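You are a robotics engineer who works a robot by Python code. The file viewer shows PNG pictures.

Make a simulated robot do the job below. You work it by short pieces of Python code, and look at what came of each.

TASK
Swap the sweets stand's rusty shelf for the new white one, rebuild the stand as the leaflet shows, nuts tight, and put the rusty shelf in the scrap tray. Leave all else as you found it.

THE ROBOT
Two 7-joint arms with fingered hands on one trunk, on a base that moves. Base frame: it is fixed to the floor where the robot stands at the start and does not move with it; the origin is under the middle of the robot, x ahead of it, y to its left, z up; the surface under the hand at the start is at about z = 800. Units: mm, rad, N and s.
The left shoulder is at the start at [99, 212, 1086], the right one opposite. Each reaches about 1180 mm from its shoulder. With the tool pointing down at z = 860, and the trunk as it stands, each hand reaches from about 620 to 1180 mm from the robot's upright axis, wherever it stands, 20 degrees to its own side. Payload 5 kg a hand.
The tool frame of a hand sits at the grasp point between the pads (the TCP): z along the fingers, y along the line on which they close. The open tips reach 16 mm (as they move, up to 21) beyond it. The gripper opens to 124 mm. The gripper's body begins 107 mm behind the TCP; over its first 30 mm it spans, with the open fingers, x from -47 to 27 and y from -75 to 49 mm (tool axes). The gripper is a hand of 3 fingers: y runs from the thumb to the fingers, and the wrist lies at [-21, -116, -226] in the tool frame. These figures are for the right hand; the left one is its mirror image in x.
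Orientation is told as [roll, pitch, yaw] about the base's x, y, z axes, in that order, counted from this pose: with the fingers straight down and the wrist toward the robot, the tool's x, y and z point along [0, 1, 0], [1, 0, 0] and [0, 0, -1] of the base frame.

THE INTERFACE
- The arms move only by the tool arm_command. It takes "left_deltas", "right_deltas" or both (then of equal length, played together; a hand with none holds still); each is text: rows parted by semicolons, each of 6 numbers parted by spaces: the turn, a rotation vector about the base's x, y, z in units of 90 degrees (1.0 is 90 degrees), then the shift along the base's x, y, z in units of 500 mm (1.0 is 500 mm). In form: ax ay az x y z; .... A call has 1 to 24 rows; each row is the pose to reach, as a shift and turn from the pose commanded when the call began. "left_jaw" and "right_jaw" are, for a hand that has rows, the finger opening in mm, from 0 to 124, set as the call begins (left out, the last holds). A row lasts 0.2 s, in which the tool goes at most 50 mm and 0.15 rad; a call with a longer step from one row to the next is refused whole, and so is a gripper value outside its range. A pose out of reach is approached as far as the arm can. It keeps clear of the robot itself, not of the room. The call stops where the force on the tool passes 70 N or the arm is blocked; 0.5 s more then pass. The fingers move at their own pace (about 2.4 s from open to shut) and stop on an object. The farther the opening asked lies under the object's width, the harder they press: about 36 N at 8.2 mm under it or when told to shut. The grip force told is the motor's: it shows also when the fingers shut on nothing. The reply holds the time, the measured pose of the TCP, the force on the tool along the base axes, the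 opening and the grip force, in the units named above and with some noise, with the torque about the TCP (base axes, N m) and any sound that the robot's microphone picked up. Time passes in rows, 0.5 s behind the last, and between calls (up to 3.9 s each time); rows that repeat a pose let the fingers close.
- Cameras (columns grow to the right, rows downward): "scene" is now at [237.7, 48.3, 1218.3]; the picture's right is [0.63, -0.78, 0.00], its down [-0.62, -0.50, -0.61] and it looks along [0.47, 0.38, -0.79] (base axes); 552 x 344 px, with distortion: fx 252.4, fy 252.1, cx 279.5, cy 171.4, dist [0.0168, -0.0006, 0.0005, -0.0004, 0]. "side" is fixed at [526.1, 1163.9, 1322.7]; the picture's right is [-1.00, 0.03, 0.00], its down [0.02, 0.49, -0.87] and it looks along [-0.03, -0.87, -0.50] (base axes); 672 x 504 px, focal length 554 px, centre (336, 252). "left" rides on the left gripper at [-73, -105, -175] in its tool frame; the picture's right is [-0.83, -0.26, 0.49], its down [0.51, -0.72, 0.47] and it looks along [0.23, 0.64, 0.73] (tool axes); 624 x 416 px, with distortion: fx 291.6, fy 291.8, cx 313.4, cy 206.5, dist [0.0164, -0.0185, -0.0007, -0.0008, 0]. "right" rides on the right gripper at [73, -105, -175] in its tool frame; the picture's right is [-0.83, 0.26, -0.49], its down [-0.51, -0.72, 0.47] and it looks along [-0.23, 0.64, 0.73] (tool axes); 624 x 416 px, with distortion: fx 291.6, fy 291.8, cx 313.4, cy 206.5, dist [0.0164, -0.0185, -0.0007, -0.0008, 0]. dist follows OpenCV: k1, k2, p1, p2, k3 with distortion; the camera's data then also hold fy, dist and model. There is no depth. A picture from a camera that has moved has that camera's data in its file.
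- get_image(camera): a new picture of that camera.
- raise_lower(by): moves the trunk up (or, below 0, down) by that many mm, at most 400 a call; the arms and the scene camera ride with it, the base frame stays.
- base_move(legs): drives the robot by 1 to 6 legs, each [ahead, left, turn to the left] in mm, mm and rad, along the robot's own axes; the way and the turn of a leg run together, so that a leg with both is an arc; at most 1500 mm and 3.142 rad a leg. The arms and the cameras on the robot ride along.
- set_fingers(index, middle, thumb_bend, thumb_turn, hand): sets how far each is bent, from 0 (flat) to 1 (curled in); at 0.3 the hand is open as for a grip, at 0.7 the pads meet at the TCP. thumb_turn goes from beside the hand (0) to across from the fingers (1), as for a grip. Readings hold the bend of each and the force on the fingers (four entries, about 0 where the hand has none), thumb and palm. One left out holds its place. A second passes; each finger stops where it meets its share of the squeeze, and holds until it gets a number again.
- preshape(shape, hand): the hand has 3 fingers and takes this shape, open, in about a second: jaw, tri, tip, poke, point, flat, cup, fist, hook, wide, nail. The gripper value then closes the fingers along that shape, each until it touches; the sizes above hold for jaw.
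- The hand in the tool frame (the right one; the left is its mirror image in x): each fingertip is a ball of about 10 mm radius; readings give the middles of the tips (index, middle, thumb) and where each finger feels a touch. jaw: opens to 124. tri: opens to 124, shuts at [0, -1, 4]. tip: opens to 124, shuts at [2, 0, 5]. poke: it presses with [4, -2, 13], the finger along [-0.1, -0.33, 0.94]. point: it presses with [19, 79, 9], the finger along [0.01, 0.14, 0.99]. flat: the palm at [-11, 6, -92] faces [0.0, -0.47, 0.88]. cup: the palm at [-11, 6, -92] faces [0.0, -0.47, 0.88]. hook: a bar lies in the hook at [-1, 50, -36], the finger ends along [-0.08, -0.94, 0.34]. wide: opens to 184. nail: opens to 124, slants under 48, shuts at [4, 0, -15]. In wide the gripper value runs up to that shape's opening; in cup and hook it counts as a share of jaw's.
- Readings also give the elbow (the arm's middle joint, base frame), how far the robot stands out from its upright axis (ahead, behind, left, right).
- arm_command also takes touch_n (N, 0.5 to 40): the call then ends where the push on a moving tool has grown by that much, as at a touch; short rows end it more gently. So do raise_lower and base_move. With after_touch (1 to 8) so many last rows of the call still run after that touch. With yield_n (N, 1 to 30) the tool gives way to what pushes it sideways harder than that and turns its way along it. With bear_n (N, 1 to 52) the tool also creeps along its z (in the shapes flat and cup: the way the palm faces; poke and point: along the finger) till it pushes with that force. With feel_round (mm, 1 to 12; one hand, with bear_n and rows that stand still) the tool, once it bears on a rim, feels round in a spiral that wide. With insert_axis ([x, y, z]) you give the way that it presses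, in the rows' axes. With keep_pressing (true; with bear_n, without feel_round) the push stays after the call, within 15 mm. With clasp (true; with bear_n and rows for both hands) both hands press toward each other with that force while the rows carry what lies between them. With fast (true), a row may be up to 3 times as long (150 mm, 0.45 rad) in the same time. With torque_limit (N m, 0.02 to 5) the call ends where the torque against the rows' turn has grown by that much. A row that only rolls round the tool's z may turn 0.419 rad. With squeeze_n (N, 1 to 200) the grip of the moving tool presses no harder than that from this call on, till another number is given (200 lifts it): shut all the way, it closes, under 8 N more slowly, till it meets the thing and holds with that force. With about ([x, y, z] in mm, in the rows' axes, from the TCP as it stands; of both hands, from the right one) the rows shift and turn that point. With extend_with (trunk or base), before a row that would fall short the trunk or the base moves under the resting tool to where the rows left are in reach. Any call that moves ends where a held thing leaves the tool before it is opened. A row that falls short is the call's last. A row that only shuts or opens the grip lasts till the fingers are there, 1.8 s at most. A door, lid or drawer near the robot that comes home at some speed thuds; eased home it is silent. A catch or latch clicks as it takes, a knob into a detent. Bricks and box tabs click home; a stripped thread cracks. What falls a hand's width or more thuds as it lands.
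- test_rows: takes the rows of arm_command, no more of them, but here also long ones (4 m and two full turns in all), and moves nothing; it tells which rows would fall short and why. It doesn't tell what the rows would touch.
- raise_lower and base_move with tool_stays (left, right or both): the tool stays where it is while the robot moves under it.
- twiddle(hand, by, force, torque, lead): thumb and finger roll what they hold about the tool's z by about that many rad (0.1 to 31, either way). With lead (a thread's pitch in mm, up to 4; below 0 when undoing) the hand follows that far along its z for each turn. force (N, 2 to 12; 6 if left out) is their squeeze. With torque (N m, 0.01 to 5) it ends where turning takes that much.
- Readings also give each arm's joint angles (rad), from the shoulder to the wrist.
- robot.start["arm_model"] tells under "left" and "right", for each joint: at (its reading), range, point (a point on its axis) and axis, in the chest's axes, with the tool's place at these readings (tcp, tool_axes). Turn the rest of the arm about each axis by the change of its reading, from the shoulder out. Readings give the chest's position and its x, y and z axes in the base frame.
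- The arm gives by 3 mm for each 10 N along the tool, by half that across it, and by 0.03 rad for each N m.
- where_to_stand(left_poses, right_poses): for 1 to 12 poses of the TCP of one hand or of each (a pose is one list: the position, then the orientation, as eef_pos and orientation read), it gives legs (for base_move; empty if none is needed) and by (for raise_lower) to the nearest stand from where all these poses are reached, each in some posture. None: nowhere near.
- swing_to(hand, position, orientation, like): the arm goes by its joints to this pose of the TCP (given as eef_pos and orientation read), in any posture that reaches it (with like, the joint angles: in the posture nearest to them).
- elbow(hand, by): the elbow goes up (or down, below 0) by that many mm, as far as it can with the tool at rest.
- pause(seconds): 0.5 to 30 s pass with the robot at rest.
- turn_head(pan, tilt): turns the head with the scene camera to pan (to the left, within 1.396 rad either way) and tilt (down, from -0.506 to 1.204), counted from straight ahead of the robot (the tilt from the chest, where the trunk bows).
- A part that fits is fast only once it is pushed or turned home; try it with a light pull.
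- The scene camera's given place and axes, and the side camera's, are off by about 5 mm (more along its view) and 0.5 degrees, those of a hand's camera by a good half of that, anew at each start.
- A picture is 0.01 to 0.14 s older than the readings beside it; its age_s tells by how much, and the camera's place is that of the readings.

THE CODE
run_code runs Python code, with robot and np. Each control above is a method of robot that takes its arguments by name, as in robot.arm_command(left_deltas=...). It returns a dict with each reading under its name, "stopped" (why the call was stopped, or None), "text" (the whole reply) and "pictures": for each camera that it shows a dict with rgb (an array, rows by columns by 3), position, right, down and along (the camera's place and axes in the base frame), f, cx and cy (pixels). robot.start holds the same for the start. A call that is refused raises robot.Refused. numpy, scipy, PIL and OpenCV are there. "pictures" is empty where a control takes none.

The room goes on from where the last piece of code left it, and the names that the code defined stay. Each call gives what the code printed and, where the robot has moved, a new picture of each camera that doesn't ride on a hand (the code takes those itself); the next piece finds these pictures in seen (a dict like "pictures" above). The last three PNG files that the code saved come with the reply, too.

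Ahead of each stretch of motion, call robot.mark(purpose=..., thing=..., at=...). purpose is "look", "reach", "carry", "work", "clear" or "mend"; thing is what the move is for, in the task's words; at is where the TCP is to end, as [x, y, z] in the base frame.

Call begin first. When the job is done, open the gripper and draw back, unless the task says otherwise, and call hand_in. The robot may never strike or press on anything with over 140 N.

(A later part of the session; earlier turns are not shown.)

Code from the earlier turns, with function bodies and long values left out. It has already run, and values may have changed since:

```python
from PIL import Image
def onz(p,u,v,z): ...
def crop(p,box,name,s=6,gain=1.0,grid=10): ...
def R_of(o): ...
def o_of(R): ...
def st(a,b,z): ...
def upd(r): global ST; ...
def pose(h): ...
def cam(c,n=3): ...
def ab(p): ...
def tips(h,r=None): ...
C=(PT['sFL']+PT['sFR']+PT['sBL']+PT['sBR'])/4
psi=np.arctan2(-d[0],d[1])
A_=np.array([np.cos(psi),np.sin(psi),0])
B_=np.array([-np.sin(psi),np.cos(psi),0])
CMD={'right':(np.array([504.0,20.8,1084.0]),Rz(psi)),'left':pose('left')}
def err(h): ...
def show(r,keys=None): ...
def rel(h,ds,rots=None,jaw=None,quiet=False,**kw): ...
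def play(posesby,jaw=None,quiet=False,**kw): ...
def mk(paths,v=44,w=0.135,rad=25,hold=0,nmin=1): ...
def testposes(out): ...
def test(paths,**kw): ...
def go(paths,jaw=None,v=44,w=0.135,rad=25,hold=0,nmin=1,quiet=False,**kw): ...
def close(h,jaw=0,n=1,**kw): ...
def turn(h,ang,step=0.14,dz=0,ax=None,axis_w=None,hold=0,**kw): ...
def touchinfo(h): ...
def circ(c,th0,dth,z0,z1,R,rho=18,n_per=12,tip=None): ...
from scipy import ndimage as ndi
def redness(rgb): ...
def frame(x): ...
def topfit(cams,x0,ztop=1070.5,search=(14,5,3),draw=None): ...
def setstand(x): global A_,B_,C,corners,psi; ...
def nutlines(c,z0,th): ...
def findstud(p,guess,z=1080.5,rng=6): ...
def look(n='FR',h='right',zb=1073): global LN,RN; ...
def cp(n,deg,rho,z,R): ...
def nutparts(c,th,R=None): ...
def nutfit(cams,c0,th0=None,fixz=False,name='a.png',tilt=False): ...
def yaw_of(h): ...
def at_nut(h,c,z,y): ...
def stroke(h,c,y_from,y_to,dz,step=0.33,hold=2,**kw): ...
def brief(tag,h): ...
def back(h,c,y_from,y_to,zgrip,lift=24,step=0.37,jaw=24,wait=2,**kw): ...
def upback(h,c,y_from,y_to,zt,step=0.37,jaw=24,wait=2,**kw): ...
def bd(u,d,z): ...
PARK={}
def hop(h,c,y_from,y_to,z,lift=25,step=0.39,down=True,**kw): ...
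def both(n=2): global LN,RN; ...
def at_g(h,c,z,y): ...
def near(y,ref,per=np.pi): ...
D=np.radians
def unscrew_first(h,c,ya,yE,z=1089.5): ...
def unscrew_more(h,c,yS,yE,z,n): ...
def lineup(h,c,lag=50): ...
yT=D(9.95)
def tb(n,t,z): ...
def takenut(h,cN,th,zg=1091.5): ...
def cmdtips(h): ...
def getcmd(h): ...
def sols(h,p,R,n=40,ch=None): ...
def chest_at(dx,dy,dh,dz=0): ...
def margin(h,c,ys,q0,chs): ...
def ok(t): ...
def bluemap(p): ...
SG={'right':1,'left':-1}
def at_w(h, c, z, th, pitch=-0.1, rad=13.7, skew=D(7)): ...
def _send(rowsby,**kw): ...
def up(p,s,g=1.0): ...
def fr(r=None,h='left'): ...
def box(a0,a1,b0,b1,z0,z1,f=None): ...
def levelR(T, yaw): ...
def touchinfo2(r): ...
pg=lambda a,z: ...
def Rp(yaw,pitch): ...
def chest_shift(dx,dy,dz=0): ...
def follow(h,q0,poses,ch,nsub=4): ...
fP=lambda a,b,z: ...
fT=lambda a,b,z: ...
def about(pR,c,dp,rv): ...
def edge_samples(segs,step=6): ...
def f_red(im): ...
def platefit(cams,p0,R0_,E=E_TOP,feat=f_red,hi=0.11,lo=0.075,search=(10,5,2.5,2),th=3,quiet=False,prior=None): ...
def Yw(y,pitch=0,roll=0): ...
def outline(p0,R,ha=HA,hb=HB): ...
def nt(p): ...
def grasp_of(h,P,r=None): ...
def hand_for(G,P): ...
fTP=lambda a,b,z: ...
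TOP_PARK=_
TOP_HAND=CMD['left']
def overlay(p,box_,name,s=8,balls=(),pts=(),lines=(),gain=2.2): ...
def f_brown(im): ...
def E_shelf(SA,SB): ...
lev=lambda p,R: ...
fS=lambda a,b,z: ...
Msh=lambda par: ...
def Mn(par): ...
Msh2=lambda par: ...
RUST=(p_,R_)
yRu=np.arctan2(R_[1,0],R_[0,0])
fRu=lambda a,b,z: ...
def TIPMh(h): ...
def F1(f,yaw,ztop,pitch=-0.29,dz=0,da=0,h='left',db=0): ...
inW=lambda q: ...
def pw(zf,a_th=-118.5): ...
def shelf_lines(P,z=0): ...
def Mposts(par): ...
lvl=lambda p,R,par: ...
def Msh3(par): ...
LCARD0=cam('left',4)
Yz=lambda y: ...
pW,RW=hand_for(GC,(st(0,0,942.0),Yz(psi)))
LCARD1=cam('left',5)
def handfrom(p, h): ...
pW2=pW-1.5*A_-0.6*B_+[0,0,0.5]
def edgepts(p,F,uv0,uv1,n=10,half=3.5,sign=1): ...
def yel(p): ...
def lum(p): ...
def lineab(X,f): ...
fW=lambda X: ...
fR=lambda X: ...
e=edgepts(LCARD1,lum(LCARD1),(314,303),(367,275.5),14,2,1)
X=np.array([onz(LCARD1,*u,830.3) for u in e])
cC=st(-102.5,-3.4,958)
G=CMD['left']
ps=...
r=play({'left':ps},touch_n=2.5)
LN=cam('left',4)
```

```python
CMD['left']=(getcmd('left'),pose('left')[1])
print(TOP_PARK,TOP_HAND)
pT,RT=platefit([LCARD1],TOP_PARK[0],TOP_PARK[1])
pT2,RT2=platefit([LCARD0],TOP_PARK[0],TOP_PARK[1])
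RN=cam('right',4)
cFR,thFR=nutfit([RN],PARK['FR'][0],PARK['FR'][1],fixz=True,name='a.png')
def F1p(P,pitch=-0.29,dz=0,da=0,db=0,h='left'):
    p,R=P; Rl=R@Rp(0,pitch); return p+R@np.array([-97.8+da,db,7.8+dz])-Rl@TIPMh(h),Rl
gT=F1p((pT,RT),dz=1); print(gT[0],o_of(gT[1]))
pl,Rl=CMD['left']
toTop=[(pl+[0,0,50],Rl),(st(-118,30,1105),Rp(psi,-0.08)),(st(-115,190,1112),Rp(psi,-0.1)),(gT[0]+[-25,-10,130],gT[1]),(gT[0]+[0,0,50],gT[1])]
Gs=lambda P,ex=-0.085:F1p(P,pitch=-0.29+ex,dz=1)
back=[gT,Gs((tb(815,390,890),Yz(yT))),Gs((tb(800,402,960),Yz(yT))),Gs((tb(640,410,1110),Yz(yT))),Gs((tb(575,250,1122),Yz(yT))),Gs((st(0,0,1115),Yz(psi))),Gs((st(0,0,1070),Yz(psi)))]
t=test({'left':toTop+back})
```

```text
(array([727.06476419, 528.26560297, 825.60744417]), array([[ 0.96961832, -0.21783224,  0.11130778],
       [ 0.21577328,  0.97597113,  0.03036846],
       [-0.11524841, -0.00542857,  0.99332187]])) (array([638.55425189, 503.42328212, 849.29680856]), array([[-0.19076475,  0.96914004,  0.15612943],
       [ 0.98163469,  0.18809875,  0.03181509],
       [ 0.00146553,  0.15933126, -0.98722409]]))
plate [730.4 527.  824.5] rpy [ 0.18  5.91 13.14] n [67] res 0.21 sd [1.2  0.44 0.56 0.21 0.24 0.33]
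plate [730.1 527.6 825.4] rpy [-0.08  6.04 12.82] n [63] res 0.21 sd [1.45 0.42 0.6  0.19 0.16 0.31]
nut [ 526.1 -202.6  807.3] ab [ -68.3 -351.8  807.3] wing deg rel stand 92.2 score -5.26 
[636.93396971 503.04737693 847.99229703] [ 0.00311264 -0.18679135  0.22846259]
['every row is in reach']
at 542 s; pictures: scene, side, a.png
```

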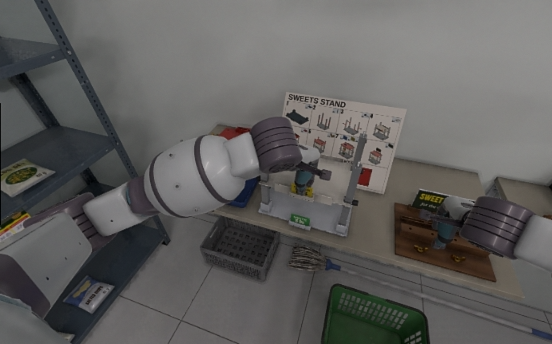

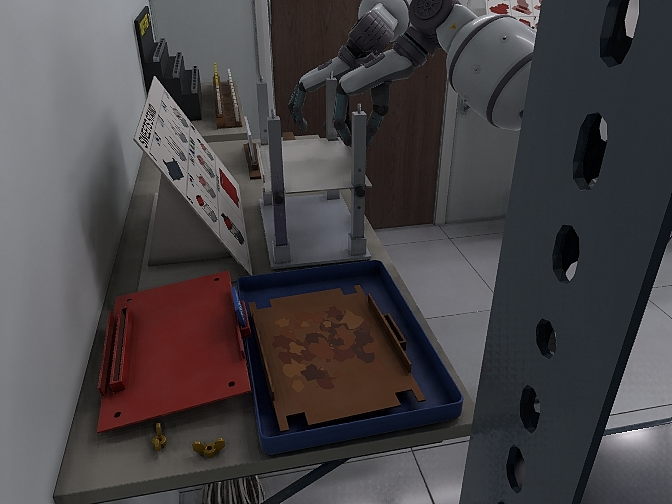

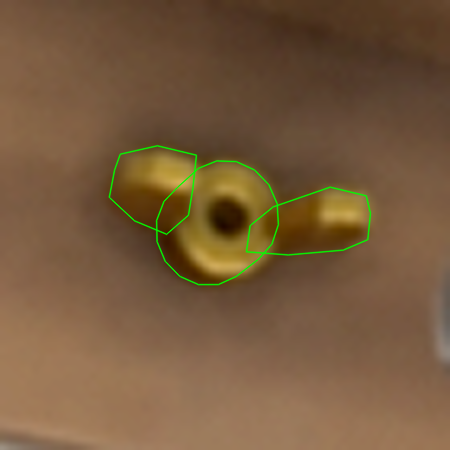

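```python
robot.mark(purpose='clear',thing='yellow price card',at=list((pl+[0,0,50]).round(1)))
r=upd(robot.preshape(shape='tip',hand='right'))
r=play({'left':[(pl+[0,0,z],Rl) for z in (0,0,2)],'right':[CMD['right']]*3},jaw={'left':34,'right':26},quiet=True); fr(h='left')
pn,Rn=at_w('right',cFR,807.3+18.5,thFR,skew=D(13))
P={'left':toTop,'right':[(pn+[0,0,24],Rn)]}
if ok(test(P)):
    robot.mark(purpose='reach',thing='red top of the stand',at=list(gT[0].round(1)))
    r=go(P,hold=1); fr(h='left'); fr(h='right')
    both(4); SD=cam('side')
    Image.fromarray(up(LN,2,1.3)).save('a.png'); crop(SD,(170,240,310,400),'b.png',6,1.7); overlay(RN,(230,200,380,350),'c.png',6,tips('right'))
```

```text
t 545.7 jaw pos [442.2, 137.6, 982.2] bend [0.59, 0.59, 0.61, 1.0] tips [[-9.3, 27.0, 5.2], [15.7, 26.8, 5.1], [0.3, -26.2, 4.0]] ff [0.0, 0.0, 0.0, 0.0, 0.0, 0.1] w 31.0 gf 0.1 F [0.3, -0.5, 0.4] M [-0.06, 0.0, 0.0] stopped None
['every row is in reach']
t 549.6 stopped: None
left pos [635.0, 505.1, 898.1] ori [0.004, -0.191, 0.226] err [-1.9  2.1  0.1] [ 0.002 -0.004 -0.002] F [0.6, 0.3, 0.5] M [-0.02, 0.01, 0.03] w 30.9 gf 0.1 q [0.981, 0.887, -0.466, 1.4, 0.67, -0.922, 0.419]
right pos [528.6, -218.5, 850.3] ori [-0.004, -0.097, -0.04] err [-0.4 -0.4  0.5] [-0.004  0.003 -0.001] F [0.0, -0.2, 0.8] M [0.0, 0.03, -0.04] w 24.3 gf 0.1 q [1.665, 0.86, -1.751, 1.946, 0.464, -1.134, 1.524]
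t 549.6 jaw pos [635.0, 505.1, 898.1] bend [0.59, 0.59, 0.6, 1.0] tips [[-9.3, 27.0, 5.2], [15.7, 26.8, 5.1], [0.3, -26.2, 4.0]] ff [0.0, 0.0, 0.0, 0.0, 0.0, 0.0] w 30.9 gf 0.1 F [0.6, 0.3, 0.5] M [-0.02, 0.01, 0.03] stopped None
t 549.6 tip pos [528.6, -218.5, 850.3] bend [0.6, 0.93, 0.62, 1.0] tips [[2.5, 22.9, 5.5], [-12.7, -4.0, -56.1], [-0.1, -22.9, 4.0]] ff [0.1, 0.0, 0.0, 0.2, 0.0, 0.1] w 24.3 gf 0.1 F [0.0, -0.2, 0.8] M [0.0, 0.03, -0.04] stopped None
at 550 s; pictures: scene, side, a.png, b.png, c.png
```

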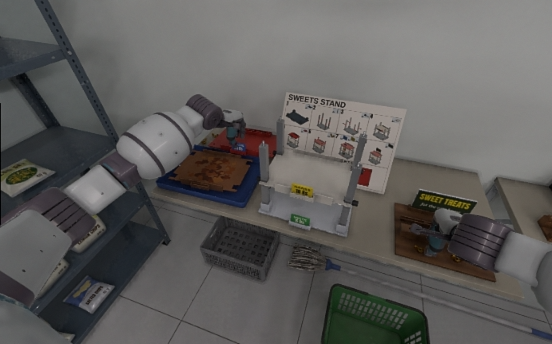

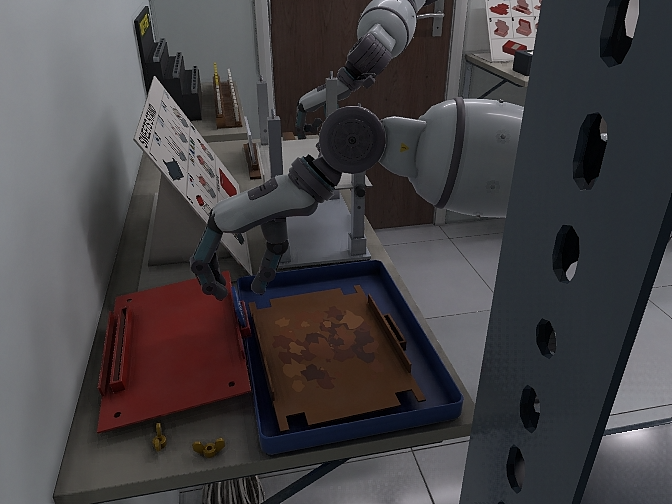

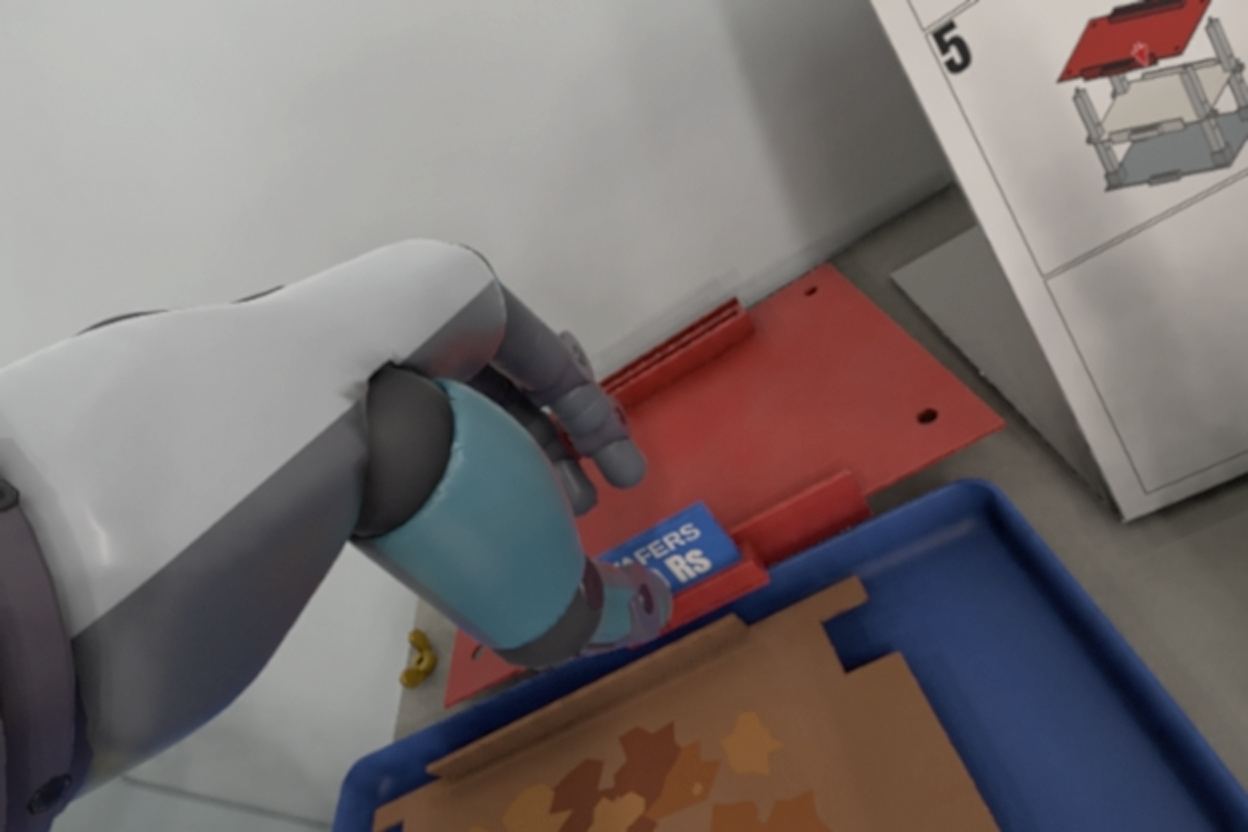

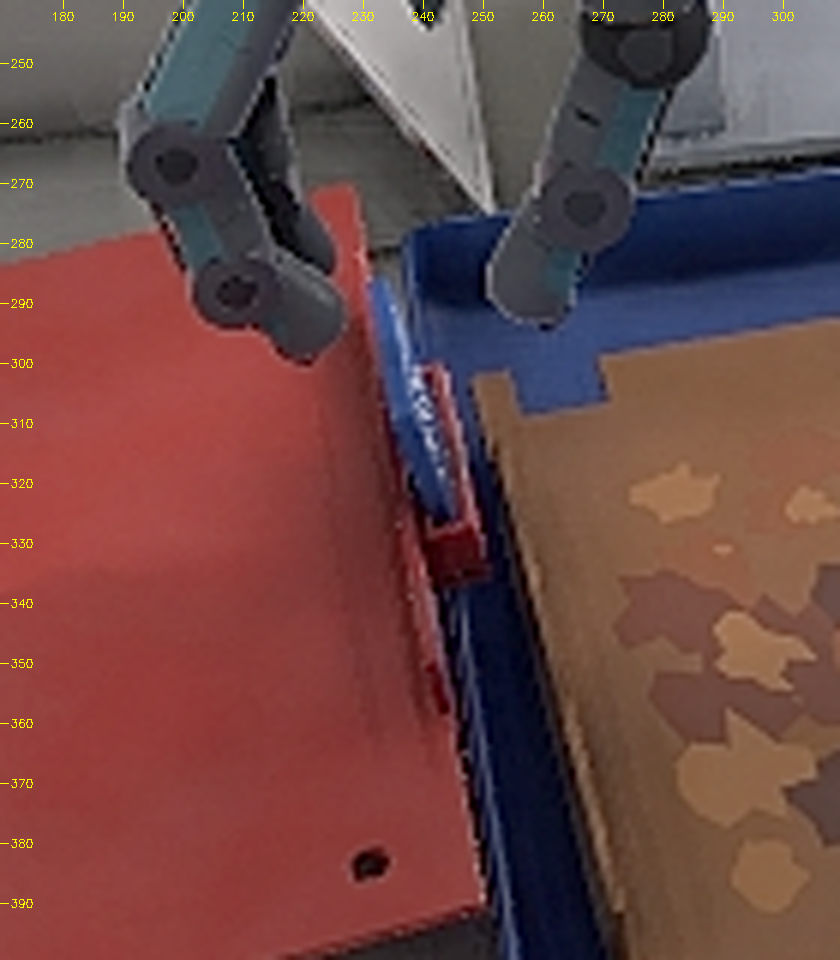

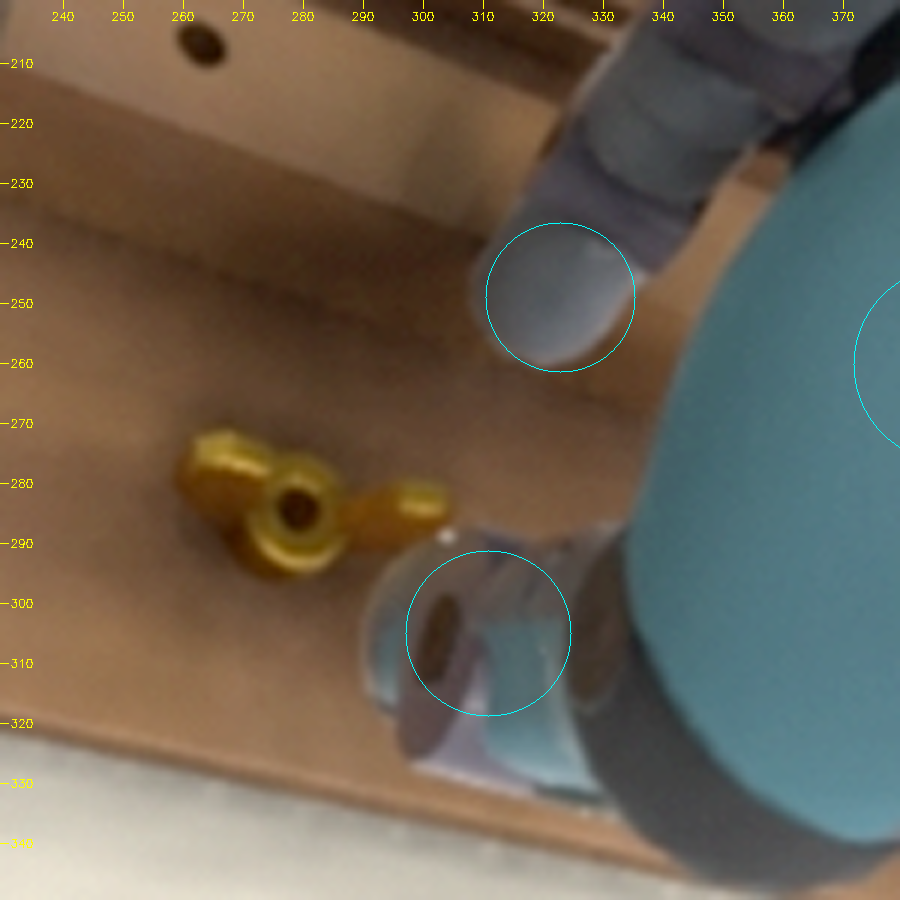

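```python
pT,RT=platefit([LN,LCARD1],pT,RT)
pT1,RT1=platefit([LN],pT,RT)
cFR,thFR=nutfit([RN],cFR,thFR,fixz=True,name='c.png')
def Pf(P): return lambda a,b,z: P[0]+P[1]@np.array([a,b,z],float)
fT=Pf((pT,RT))
gT=F1p((pT,RT),dz=1); print(gT[0],o_of(gT[1]))
tp=gT[0]+np.array([[-9,10.9,5],[15,11,5],[0,-22.4,2.9]])@gT[1].T
L=box(-106,-92.5,-35,35,-4,11,f=fT)+box(-92.5,-89.5,-85,85,-15,15,f=fT)+box(89.5,92.5,-85,85,0,15,f=fRu)
overlay(LN,(280,220,460,360),'a.png',6,lines=L,pts=tp); overlay(SD,(200,260,290,400),'b.png',8,lines=L,pts=tp,balls=tips('left'))
print(((tp-RUST[0])@Yz(yRu)).round(1))
```

```text
plate [731.1 527.5 825. ] rpy [ 0.15  6.18 12.86] n [57, 67] res 0.27 sd [0.43 0.15 0.3  0.11 0.15 0.09]
plate [730.6 527.6 825.9] rpy [ 0.02  6.05 12.83] n [57] res 0.15 sd [0.58 0.19 0.32 0.34 0.19 0.15]
nut [ 526.9 -200.9  807.3] ab [ -67.2 -350.2  807.3] wing deg rel stand 91.4 score -5.08 
[637.6381041  504.03099653 848.89602216] [ 0.00256447 -0.1821127   0.22367883]
[[120.8 -80.   26.6]
 [121.1 -56.   26.7]
 [ 87.7 -70.7  22.7]]
at 550 s; pictures: c.png, a.png, b.png
```

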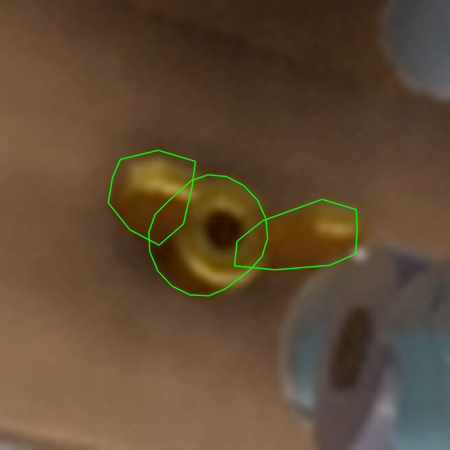

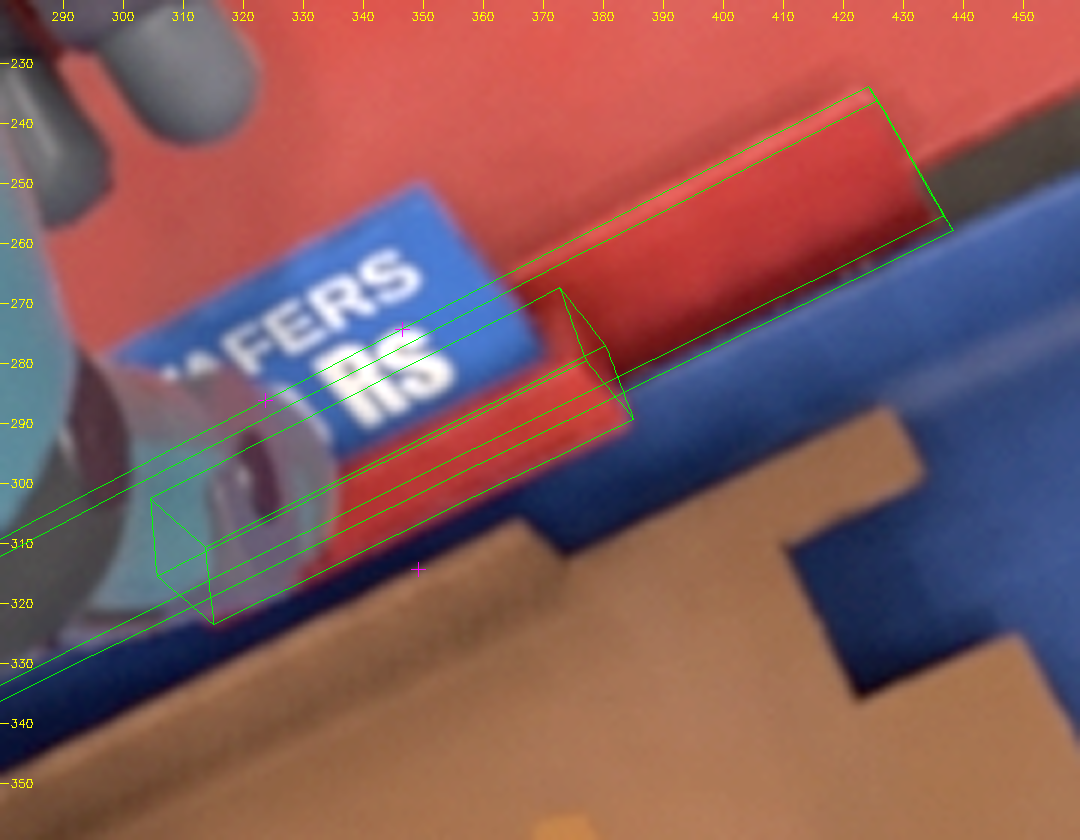

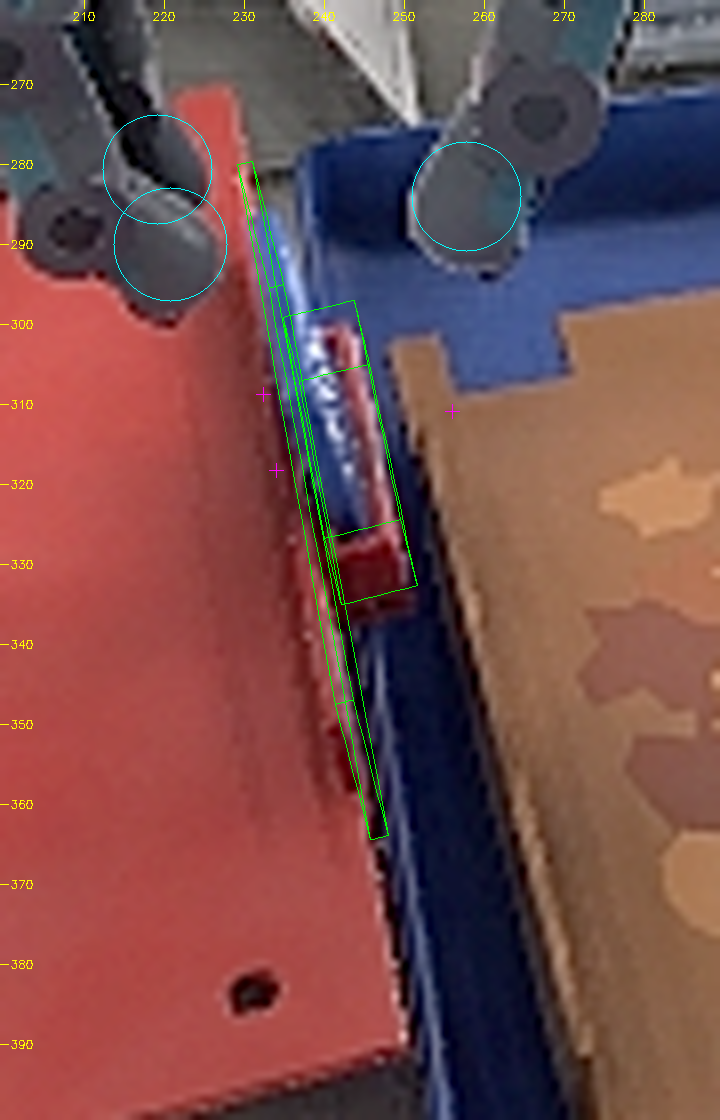

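```python
toT=lambda X:((np.array(X)-pT)@RT).round(1)
for uv,z in (((366.5,305.6),834.3),((215.5,383.5),834.3),((374.5,312),819.3),((427,287.3),819.3),((434,299),819.3)):
    X=onz(LN,*uv,z); print(uv,toT(X),((X-RUST[0])@Yz(yRu)).round(1))
crop(LN,(200,280,400,410),'a.png',6,2)
g2=F1p((pT,RT),dz=1,db=-23); tp=g2[0]+np.array([[-9,10.9,5],[15,11,5],[0,-22.4,2.9]])@g2[1].T; print(toT(tp))
```

```text
(366.5, 305.6) [-113.2  -15.8   -2.8] [ 92.6 -84.6  15. ]
(215.5, 383.5) [-117.5  149.9   -3.7] [89.7 81.2 15. ]
(374.5, 312) [-111.3  -16.4  -17.7] [ 92.9 -85.2   0. ]
(427, 287.3) [-111.4  -65.   -17.6] [  92.3 -133.7    0. ]
(434, 299) [-122.6  -65.5  -18.8] [  81.1 -134.1    0. ]
[[ -86.5  -34.    11.8]
 [ -86.4  -10.    11.8]
 [-119.   -25.     4.3]]
at 550 s; pictures: a.png
```

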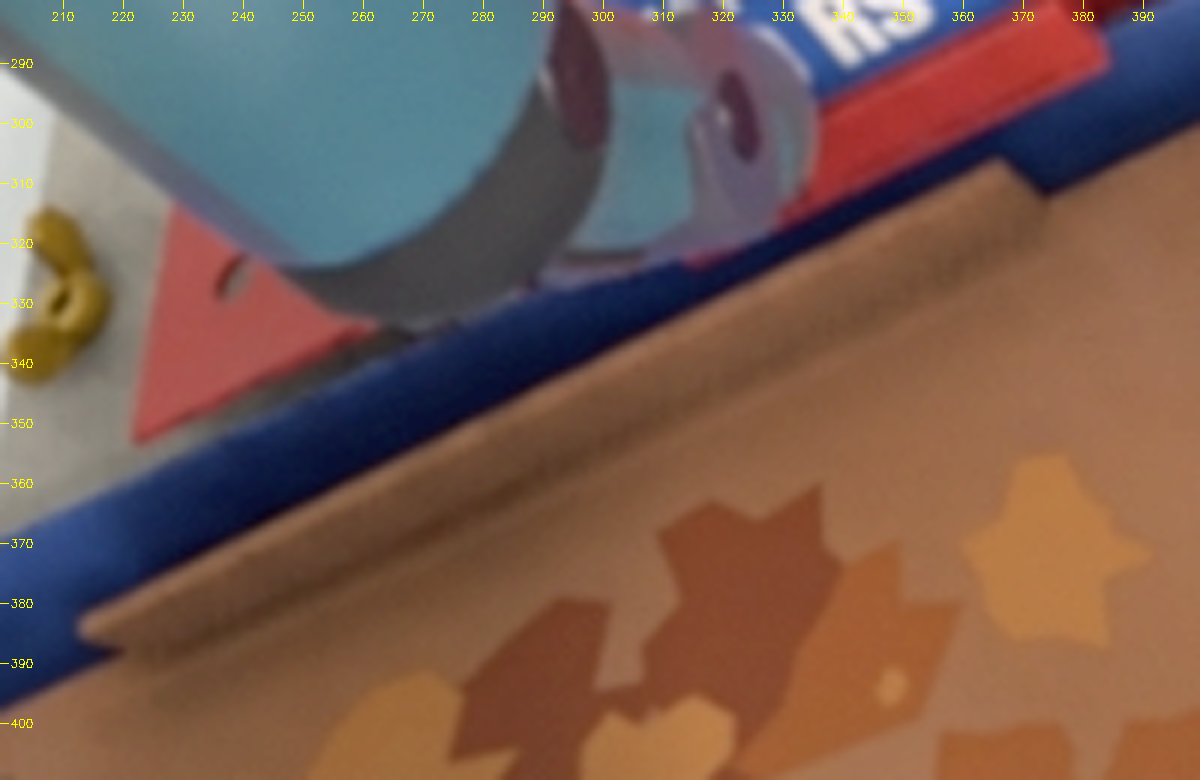

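```python
gT=F1p((pT,RT),dz=0.8,db=-22.5,da=2)
def at_w2(h,c,z,th,pitch=-0.1,rad=13.7,skew=D(13),yo=-2.5):
    y=th-np.pi/2-SG[h]*skew; R=R_of([0,pitch,y]); u=np.array([np.cos(th),np.sin(th),0])
    q=np.r_[c[:2],z]-SG[h]*rad*u
    return q-R@np.array([SG[h]*2.0,yo,0]),R
pn,Rn=at_w2('right',cFR,807.3+19.2,thFR)
pl=CMD['left'][0]; pr=CMD['right'][0]
Lp=[((pl+gT[0]+[0,0,42])/2,gT[1])]+[(gT[0]+[0,0,z],gT[1]) for z in (38,26,16,9,4,1,0,0)]
Rp_=[(pn+[0,0,z],Rn) for z in (23,20,15,10,6,3,1,0,0)]
robot.mark(purpose='reach',thing='red top of the stand',at=list(gT[0].round(1)))
r=play({'left':Lp[:4],'right':Rp_[:4]},jaw={'left':29,'right':19},quiet=True)
r=play({'left':Lp[4:],'right':Rp_[4:]},touch_n=3); fr(h='left'); fr(h='right')
both(3); SD=cam('side')
print(toT(tips('left')))
overlay(LN,(250,200,420,350),'a.png',6,tips('left')); overlay(SD,(200,260,290,360),'b.png',8,balls=tips('left')); overlay(RN,(250,220,370,340),'c.png',7,tips('right'))
```

```text
t 552.1 stopped: stopped in row 3 (right hand): the force on the tool changed by as much as was asked; the commanded pose now lies on the row's line, as far along as the tool got
left pos [644.7, 483.5, 853.9] ori [0.002, -0.183, 0.227] err [-0.   0.1  0.2] [0. 0. 0.] F [0.1, 0.4, 0.7] M [-0.03, 0.01, 0.03] w 29.8 gf 0.1 q [0.967, 0.827, -0.483, 1.356, 0.613, -0.885, 0.436]
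right pos [531.0, -217.6, 831.5] ori [-0.003, -0.1, -0.05] err [-0.2 -0.   0.1] [0. 0. 0.] F [-1.3, -0.3, 0.2] M [0.0, -0.05, 0.02] w 15.7 gf 0.0 q [1.632, 0.845, -1.745, 1.916, 0.433, -1.126, 1.539]
t 552.1 jaw pos [644.7, 483.5, 853.9] bend [0.61, 0.6, 0.6, 1.0] tips [[-9.0, 24.4, 5.1], [16.3, 24.2, 5.4], [0.2, -26.4, 3.8]] ff [0.0, 0.0, 0.1, 0.0, 0.0, 0.1] w 29.8 gf 0.1 F [0.1, 0.4, 0.7] M [-0.03, 0.01, 0.03] stopped stopped in row 3 (right hand): the force on the tool changed by as much as was asked; the commanded pose now lies on the row's line, as far along as the tool got
t 552.1 tip pos [531.0, -217.6, 831.5] bend [0.62, 0.93, 0.64, 1.0] tips [[2.8, 18.1, 6.3], [-12.7, -4.0, -56.1], [0.0, -21.3, 3.9]] ff [1.8, 0.1, 0.0, 0.1, 0.1, 0.0] w 15.7 gf 0.0 F [-1.3, -0.3, 0.2] M [0.0, -0.05, 0.02] stopped stopped in row 3 (right hand): the force on the tool changed by as much as was asked; the commanded pose now lies on the row's line, as far along as the tool got
right_touch [[5.2, 33.4, -1.8], None, None]
[[ -71.7  -32.5   20.8]
 [ -71.9   -7.2   20.5]
 [-120.8  -23.5    7.5]]
at 552 s; pictures: scene, side, a.png, b.png, c.png
```

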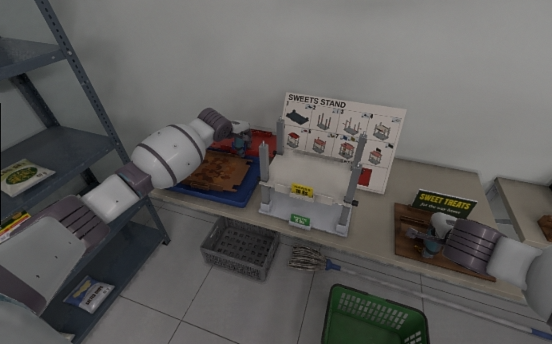

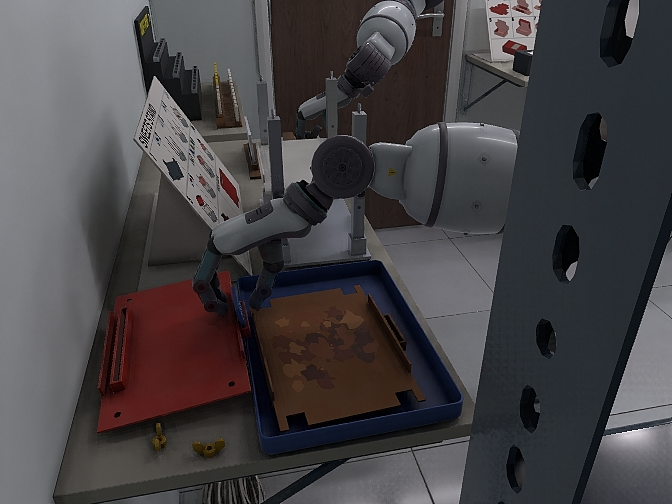

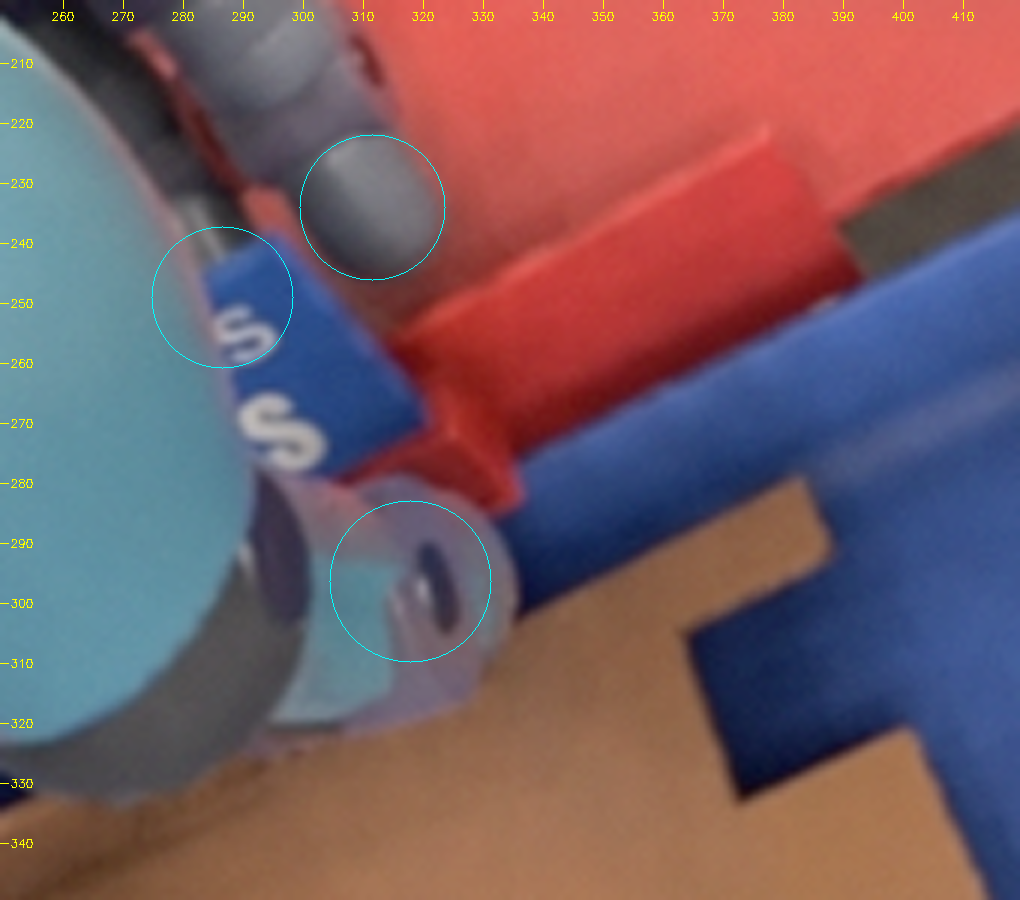

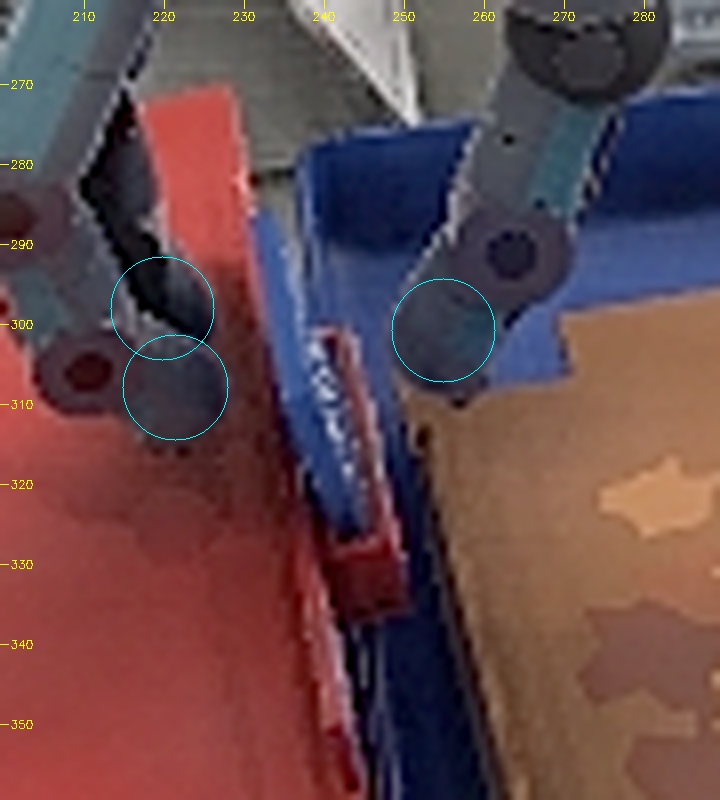

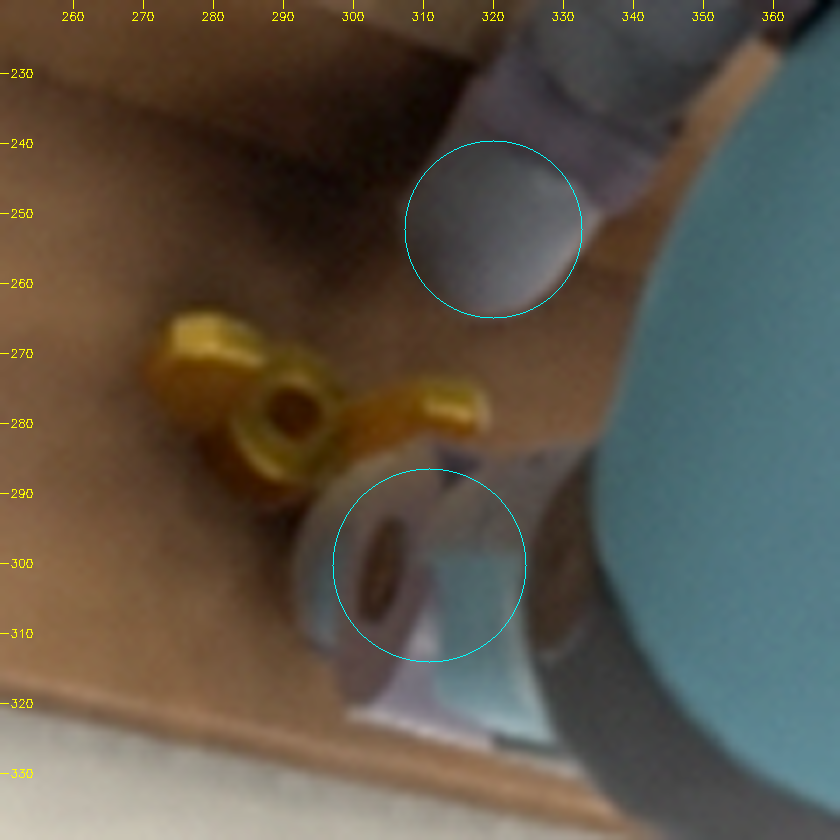

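```python
for h in CMD: CMD[h]=(getcmd(h),CMD[h][1])
pn,Rn=at_w2('right',cFR,807.3+19.2,thFR,yo=0.5)
r=play({'left':[(gT[0]+[0,0,z],gT[1]) for z in (3.5,2.5,1,0,0)],'right':[(pn+[0,0,z],Rn) for z in (5,3.5,1.5,0,0)]},jaw={'right':10},touch_n=4); fr(h='left'); fr(h='right')
if not r['stopped']:
    r=rel('right',[np.zeros(3)]*2,jaw=0,squeeze_n=12,quiet=True); fr(h='right')
    r=rel('left',[np.zeros(3)]*2,jaw=0,squeeze_n=23,quiet=True); fr(h='left')
both(3); SD=cam('side')
print(toT(tips('left')))
overlay(LN,(250,200,420,350),'a.png',6,tips('left')); overlay(SD,(200,260,290,360),'b.png',8,balls=tips('left')); overlay(RN,(250,220,370,340),'c.png',7,tips('right'))
```

```text
t 553.4 stopped: None
left pos [644.7, 482.9, 849.2] ori [0.003, -0.184, 0.216] err [0.1 0.4 0.8] [ 0.001 -0.002 -0.008] F [-0.4, -0.2, 0.1] M [0.01, -0.01, 0.01] w 29.8 gf 0.1 q [0.967, 0.822, -0.487, 1.34, 0.62, -0.869, 0.421]
right pos [528.4, -214.7, 825.8] ori [-0.003, -0.099, -0.048] err [-0.3  1.6 -0.7] [-0.003  0.001  0.005] F [-0.2, -0.7, 0.1] M [0.0, 0.04, 0.02] w 11.2 gf 0.1 q [1.625, 0.843, -1.745, 1.916, 0.428, -1.127, 1.543]
t 553.4 jaw pos [644.7, 482.9, 849.2] bend [0.61, 0.6, 0.6, 1.0] tips [[-9.0, 24.4, 5.1], [16.3, 24.2, 5.4], [0.2, -26.4, 3.8]] ff [0.1, 0.0, 0.0, 0.0, 0.0, 0.0] w 29.8 gf 0.1 F [-0.4, -0.2, 0.1] M [0.01, -0.01, 0.01] stopped None
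t 553.4 tip pos [528.4, -214.7, 825.8] bend [0.65, 0.93, 0.67, 1.0] tips [[3.4, 14.2, 5.4], [-13.2, -5.6, -58.1], [0.2, -15.8, 3.2]] ff [0.1, 0.1, 0.0, 0.0, 0.0, 0.0] w 11.2 gf 0.1 F [-0.2, -0.7, 0.1] M [0.0, 0.04, 0.02] stopped None
t 555.1 tip pos [528.7, -216.0, 825.4] bend [0.7, 0.99, 0.7, 1.0] tips [[4.4, 8.1, 4.9], [-13.3, -4.2, -67.6], [0.3, -10.2, 2.1]] ff [10.7, 0.0, 0.1, 0.0, 10.7, 0.0] w 0.3 gf 12.3 F [-0.03, -0.02, 0.21] M [0.01, -0.02, -0.02] stopped None
right_touch [[3.4, 2.0, 3.5], None, [2.3, -1.4, 4.4]]
t 556.6 jaw pos [644.6, 482.7, 848.7] bend [0.69, 0.68, 0.64, 1.0] tips [[-7.8, 13.4, 4.0], [16.2, 12.4, 5.7], [-0.5, -19.8, 3.4]] ff [11.5, 9.4, 0.0, 0.0, 18.8, 0.0] w 13.9 gf 22.8 F [0.1, 0.36, 0.21] M [0.04, 0.04, -0.03] stopped None
left_touch [[-8.4, 6.1, 1.7], [14.0, 7.7, 6.9], [-0.2, -12.1, 5.1]]
[[ -82.4  -32.3   13.5]
 [ -82.6   -8.3   11.7]
 [-114.3  -24.7    4.6]]
at 557 s; pictures: scene, side, a.png, b.png, c.png
```

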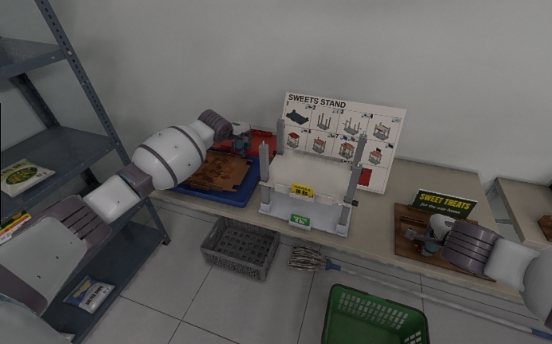

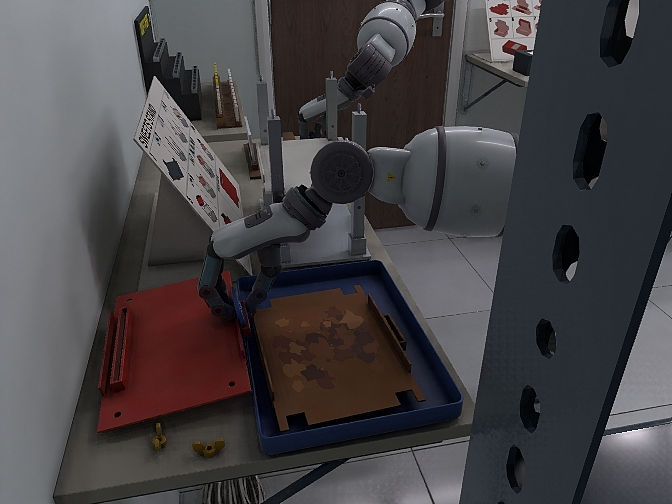

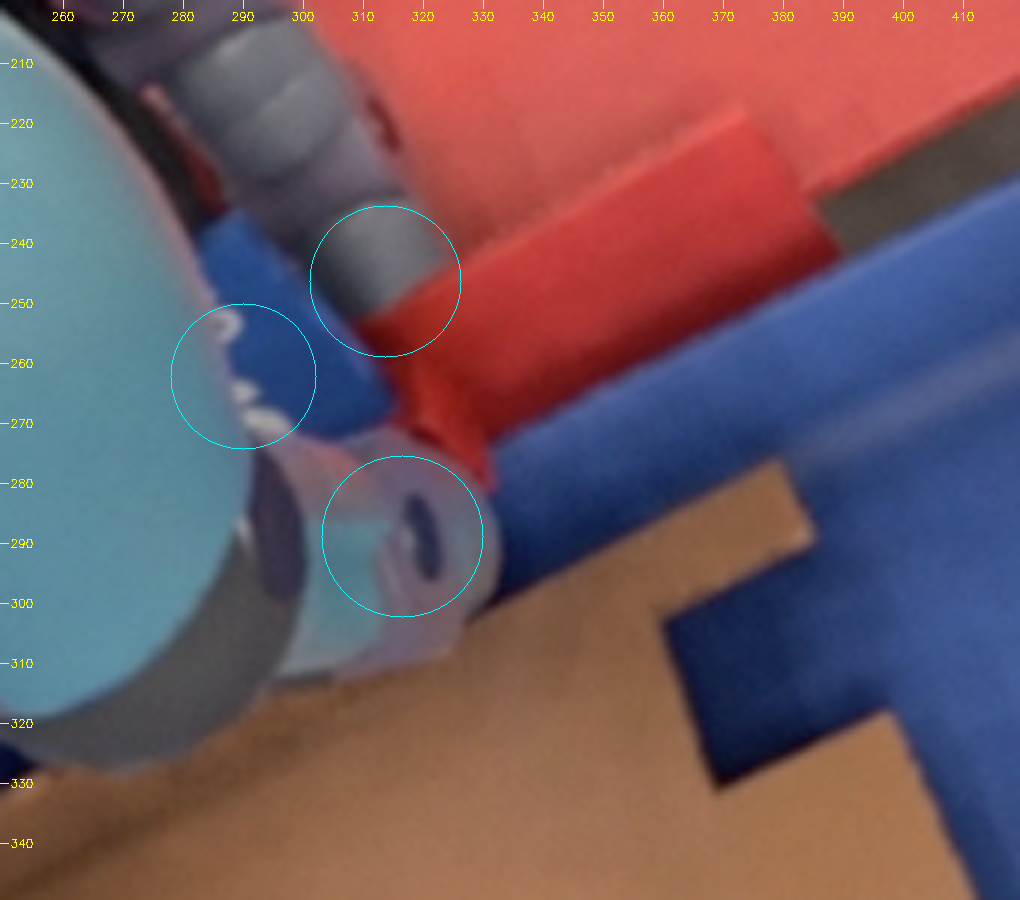

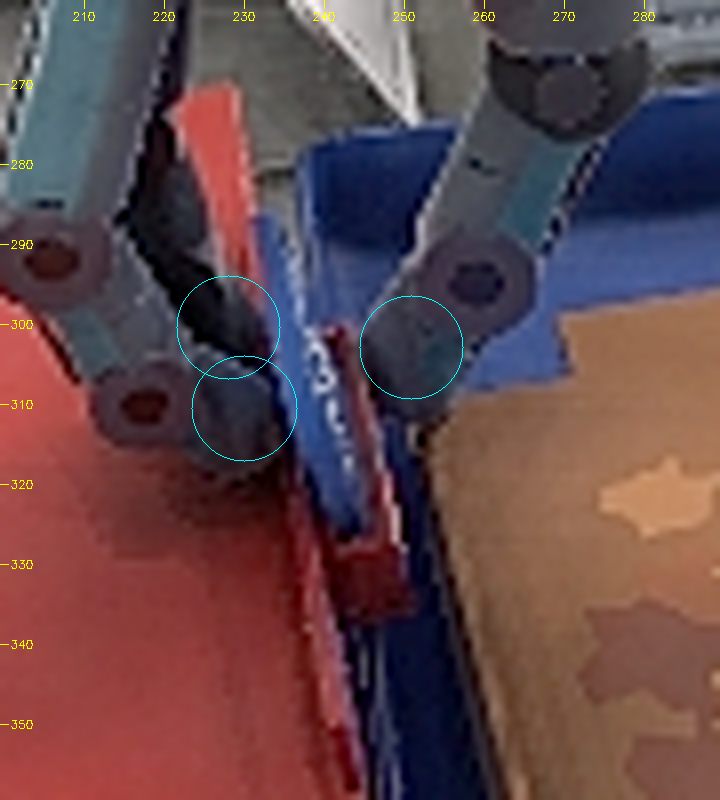

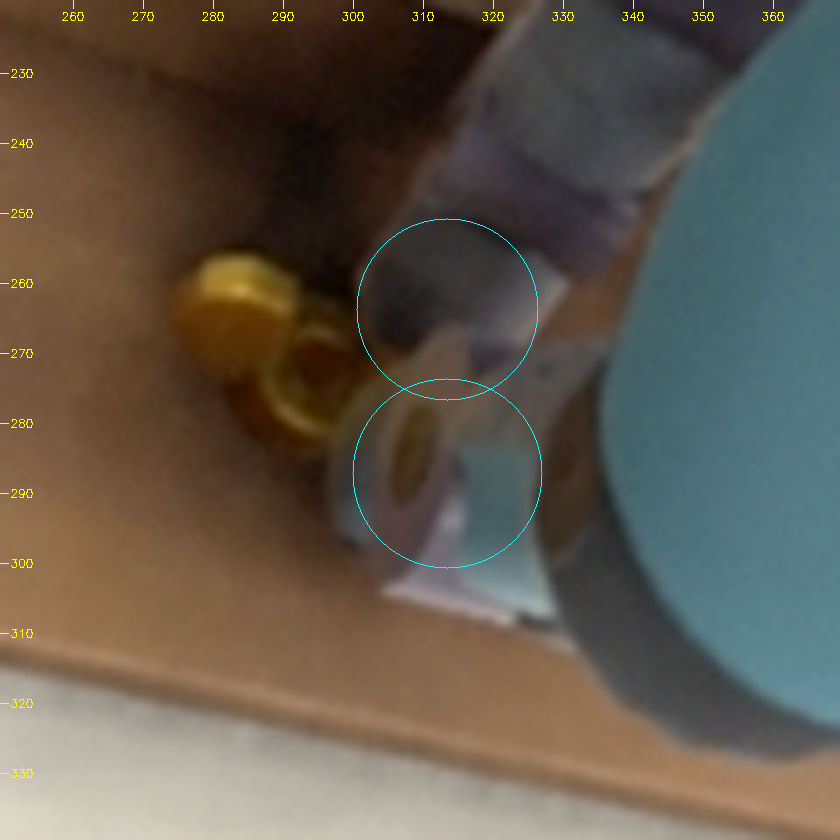

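```python
G0=CMD['left']; cG=tips('left').mean(0)*0+fT(-98,-22,8); BT=RT[:,1]; AT=np.r_[RT[:2,0],0]/np.linalg.norm(RT[:2,0])
pr,Rr=CMD['right']
robot.mark(purpose='carry',thing='red top of the stand',at=list(Gs((st(0,0,1070.5),Yz(psi)))[0].round(1)))
Lp=[about(G0,cG,[0,0,dz],-BT*dp+AT*dr) for dz,dp,dr in ((1.5,.03,0.005),(4,.07,.015),(7,.11,.025),(11,.15,.03),(15,.18,.035),(18,.19,.035),(18,.19,.035))]
Rp_=[(pr+[-z*.1,0,z],Rr) for z in (1.5,4,9,16,24,30,30)]
r=play({'left':Lp,'right':Rp_},touch_n=8); fr(h='left'); fr(h='right')
both(3); SD=cam('side')
p_,R_=about((pT,RT),cG,[0,0,18],-BT*0.107); pH,RH=platefit([LN],p_,R_)
print(((tips('left')-pH)@RH).round(1))
Image.fromarray(up(LN,2,1.3)).save('a.png'); crop(SD,(80,220,300,470),'b.png',4,1.7); overlay(RN,(250,220,370,340),'c.png',7,tips('right'))
```

```text
t 558.7 stopped: None
left pos [645.0, 483.2, 865.5] ori [0.042, -0.366, 0.207] err [ 1.4  1.1 -1.2] [ 0.001  0.006 -0.005] F [0.4, 0.4, -3.2] M [-0.19, 0.28, 0.01] w 11.6 gf 22.1 q [0.857, 0.834, -0.421, 1.45, 0.415, -0.744, 0.546]
right pos [525.2, -217.3, 854.8] ori [-0.003, -0.099, -0.048] err [-0.5 -1.  -1.7] [-0.003  0.001  0.005] F [-0.7, 0.1, -0.4] M [-0.01, 0.0, 0.0] w 1.0 gf 12.2 q [1.649, 0.864, -1.719, 1.958, 0.466, -1.161, 1.515]
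t 558.7 jaw pos [645.0, 483.2, 865.5] bend [0.67, 0.66, 0.64, 1.0] tips [[-7.5, 12.9, 4.9], [16.2, 13.9, 5.1], [-0.8, -18.9, 2.5]] ff [15.3, 9.0, 0.1, 0.1, 24.3, 0.0] w 11.6 gf 22.1 F [0.4, 0.4, -3.2] M [-0.19, 0.28, 0.01] stopped None
left_touch [[-7.9, 7.8, 2.3], [15.9, 7.4, 3.4], [0.2, -12.1, 5.7]]
t 558.7 tip pos [525.2, -217.3, 854.8] bend [0.7, 1.0, 0.69, 1.0] tips [[4.4, 8.1, 4.9], [-12.4, -2.4, -70.6], [0.4, -9.6, 3.3]] ff [11.2, 0.0, 0.1, 0.0, 11.3, 0.0] w 1.0 gf 12.2 F [-0.7, 0.1, -0.4] M [-0.01, 0.0, 0.0] stopped None
right_touch [[2.6, 1.5, 4.5], None, [2.0, -2.0, 3.4]]
plate [734.  529.8 846.6] rpy [-1.01  2.9  13.58] n [62] res 0.17 sd [0.73 0.14 0.27 0.19 0.15 0.13]
[[ -84.6  -32.4   13.8]
 [ -83.3   -8.7   15.4]
 [-114.5  -24.7    3.5]]
at 559 s; pictures: scene, side, a.png, b.png, c.png
```

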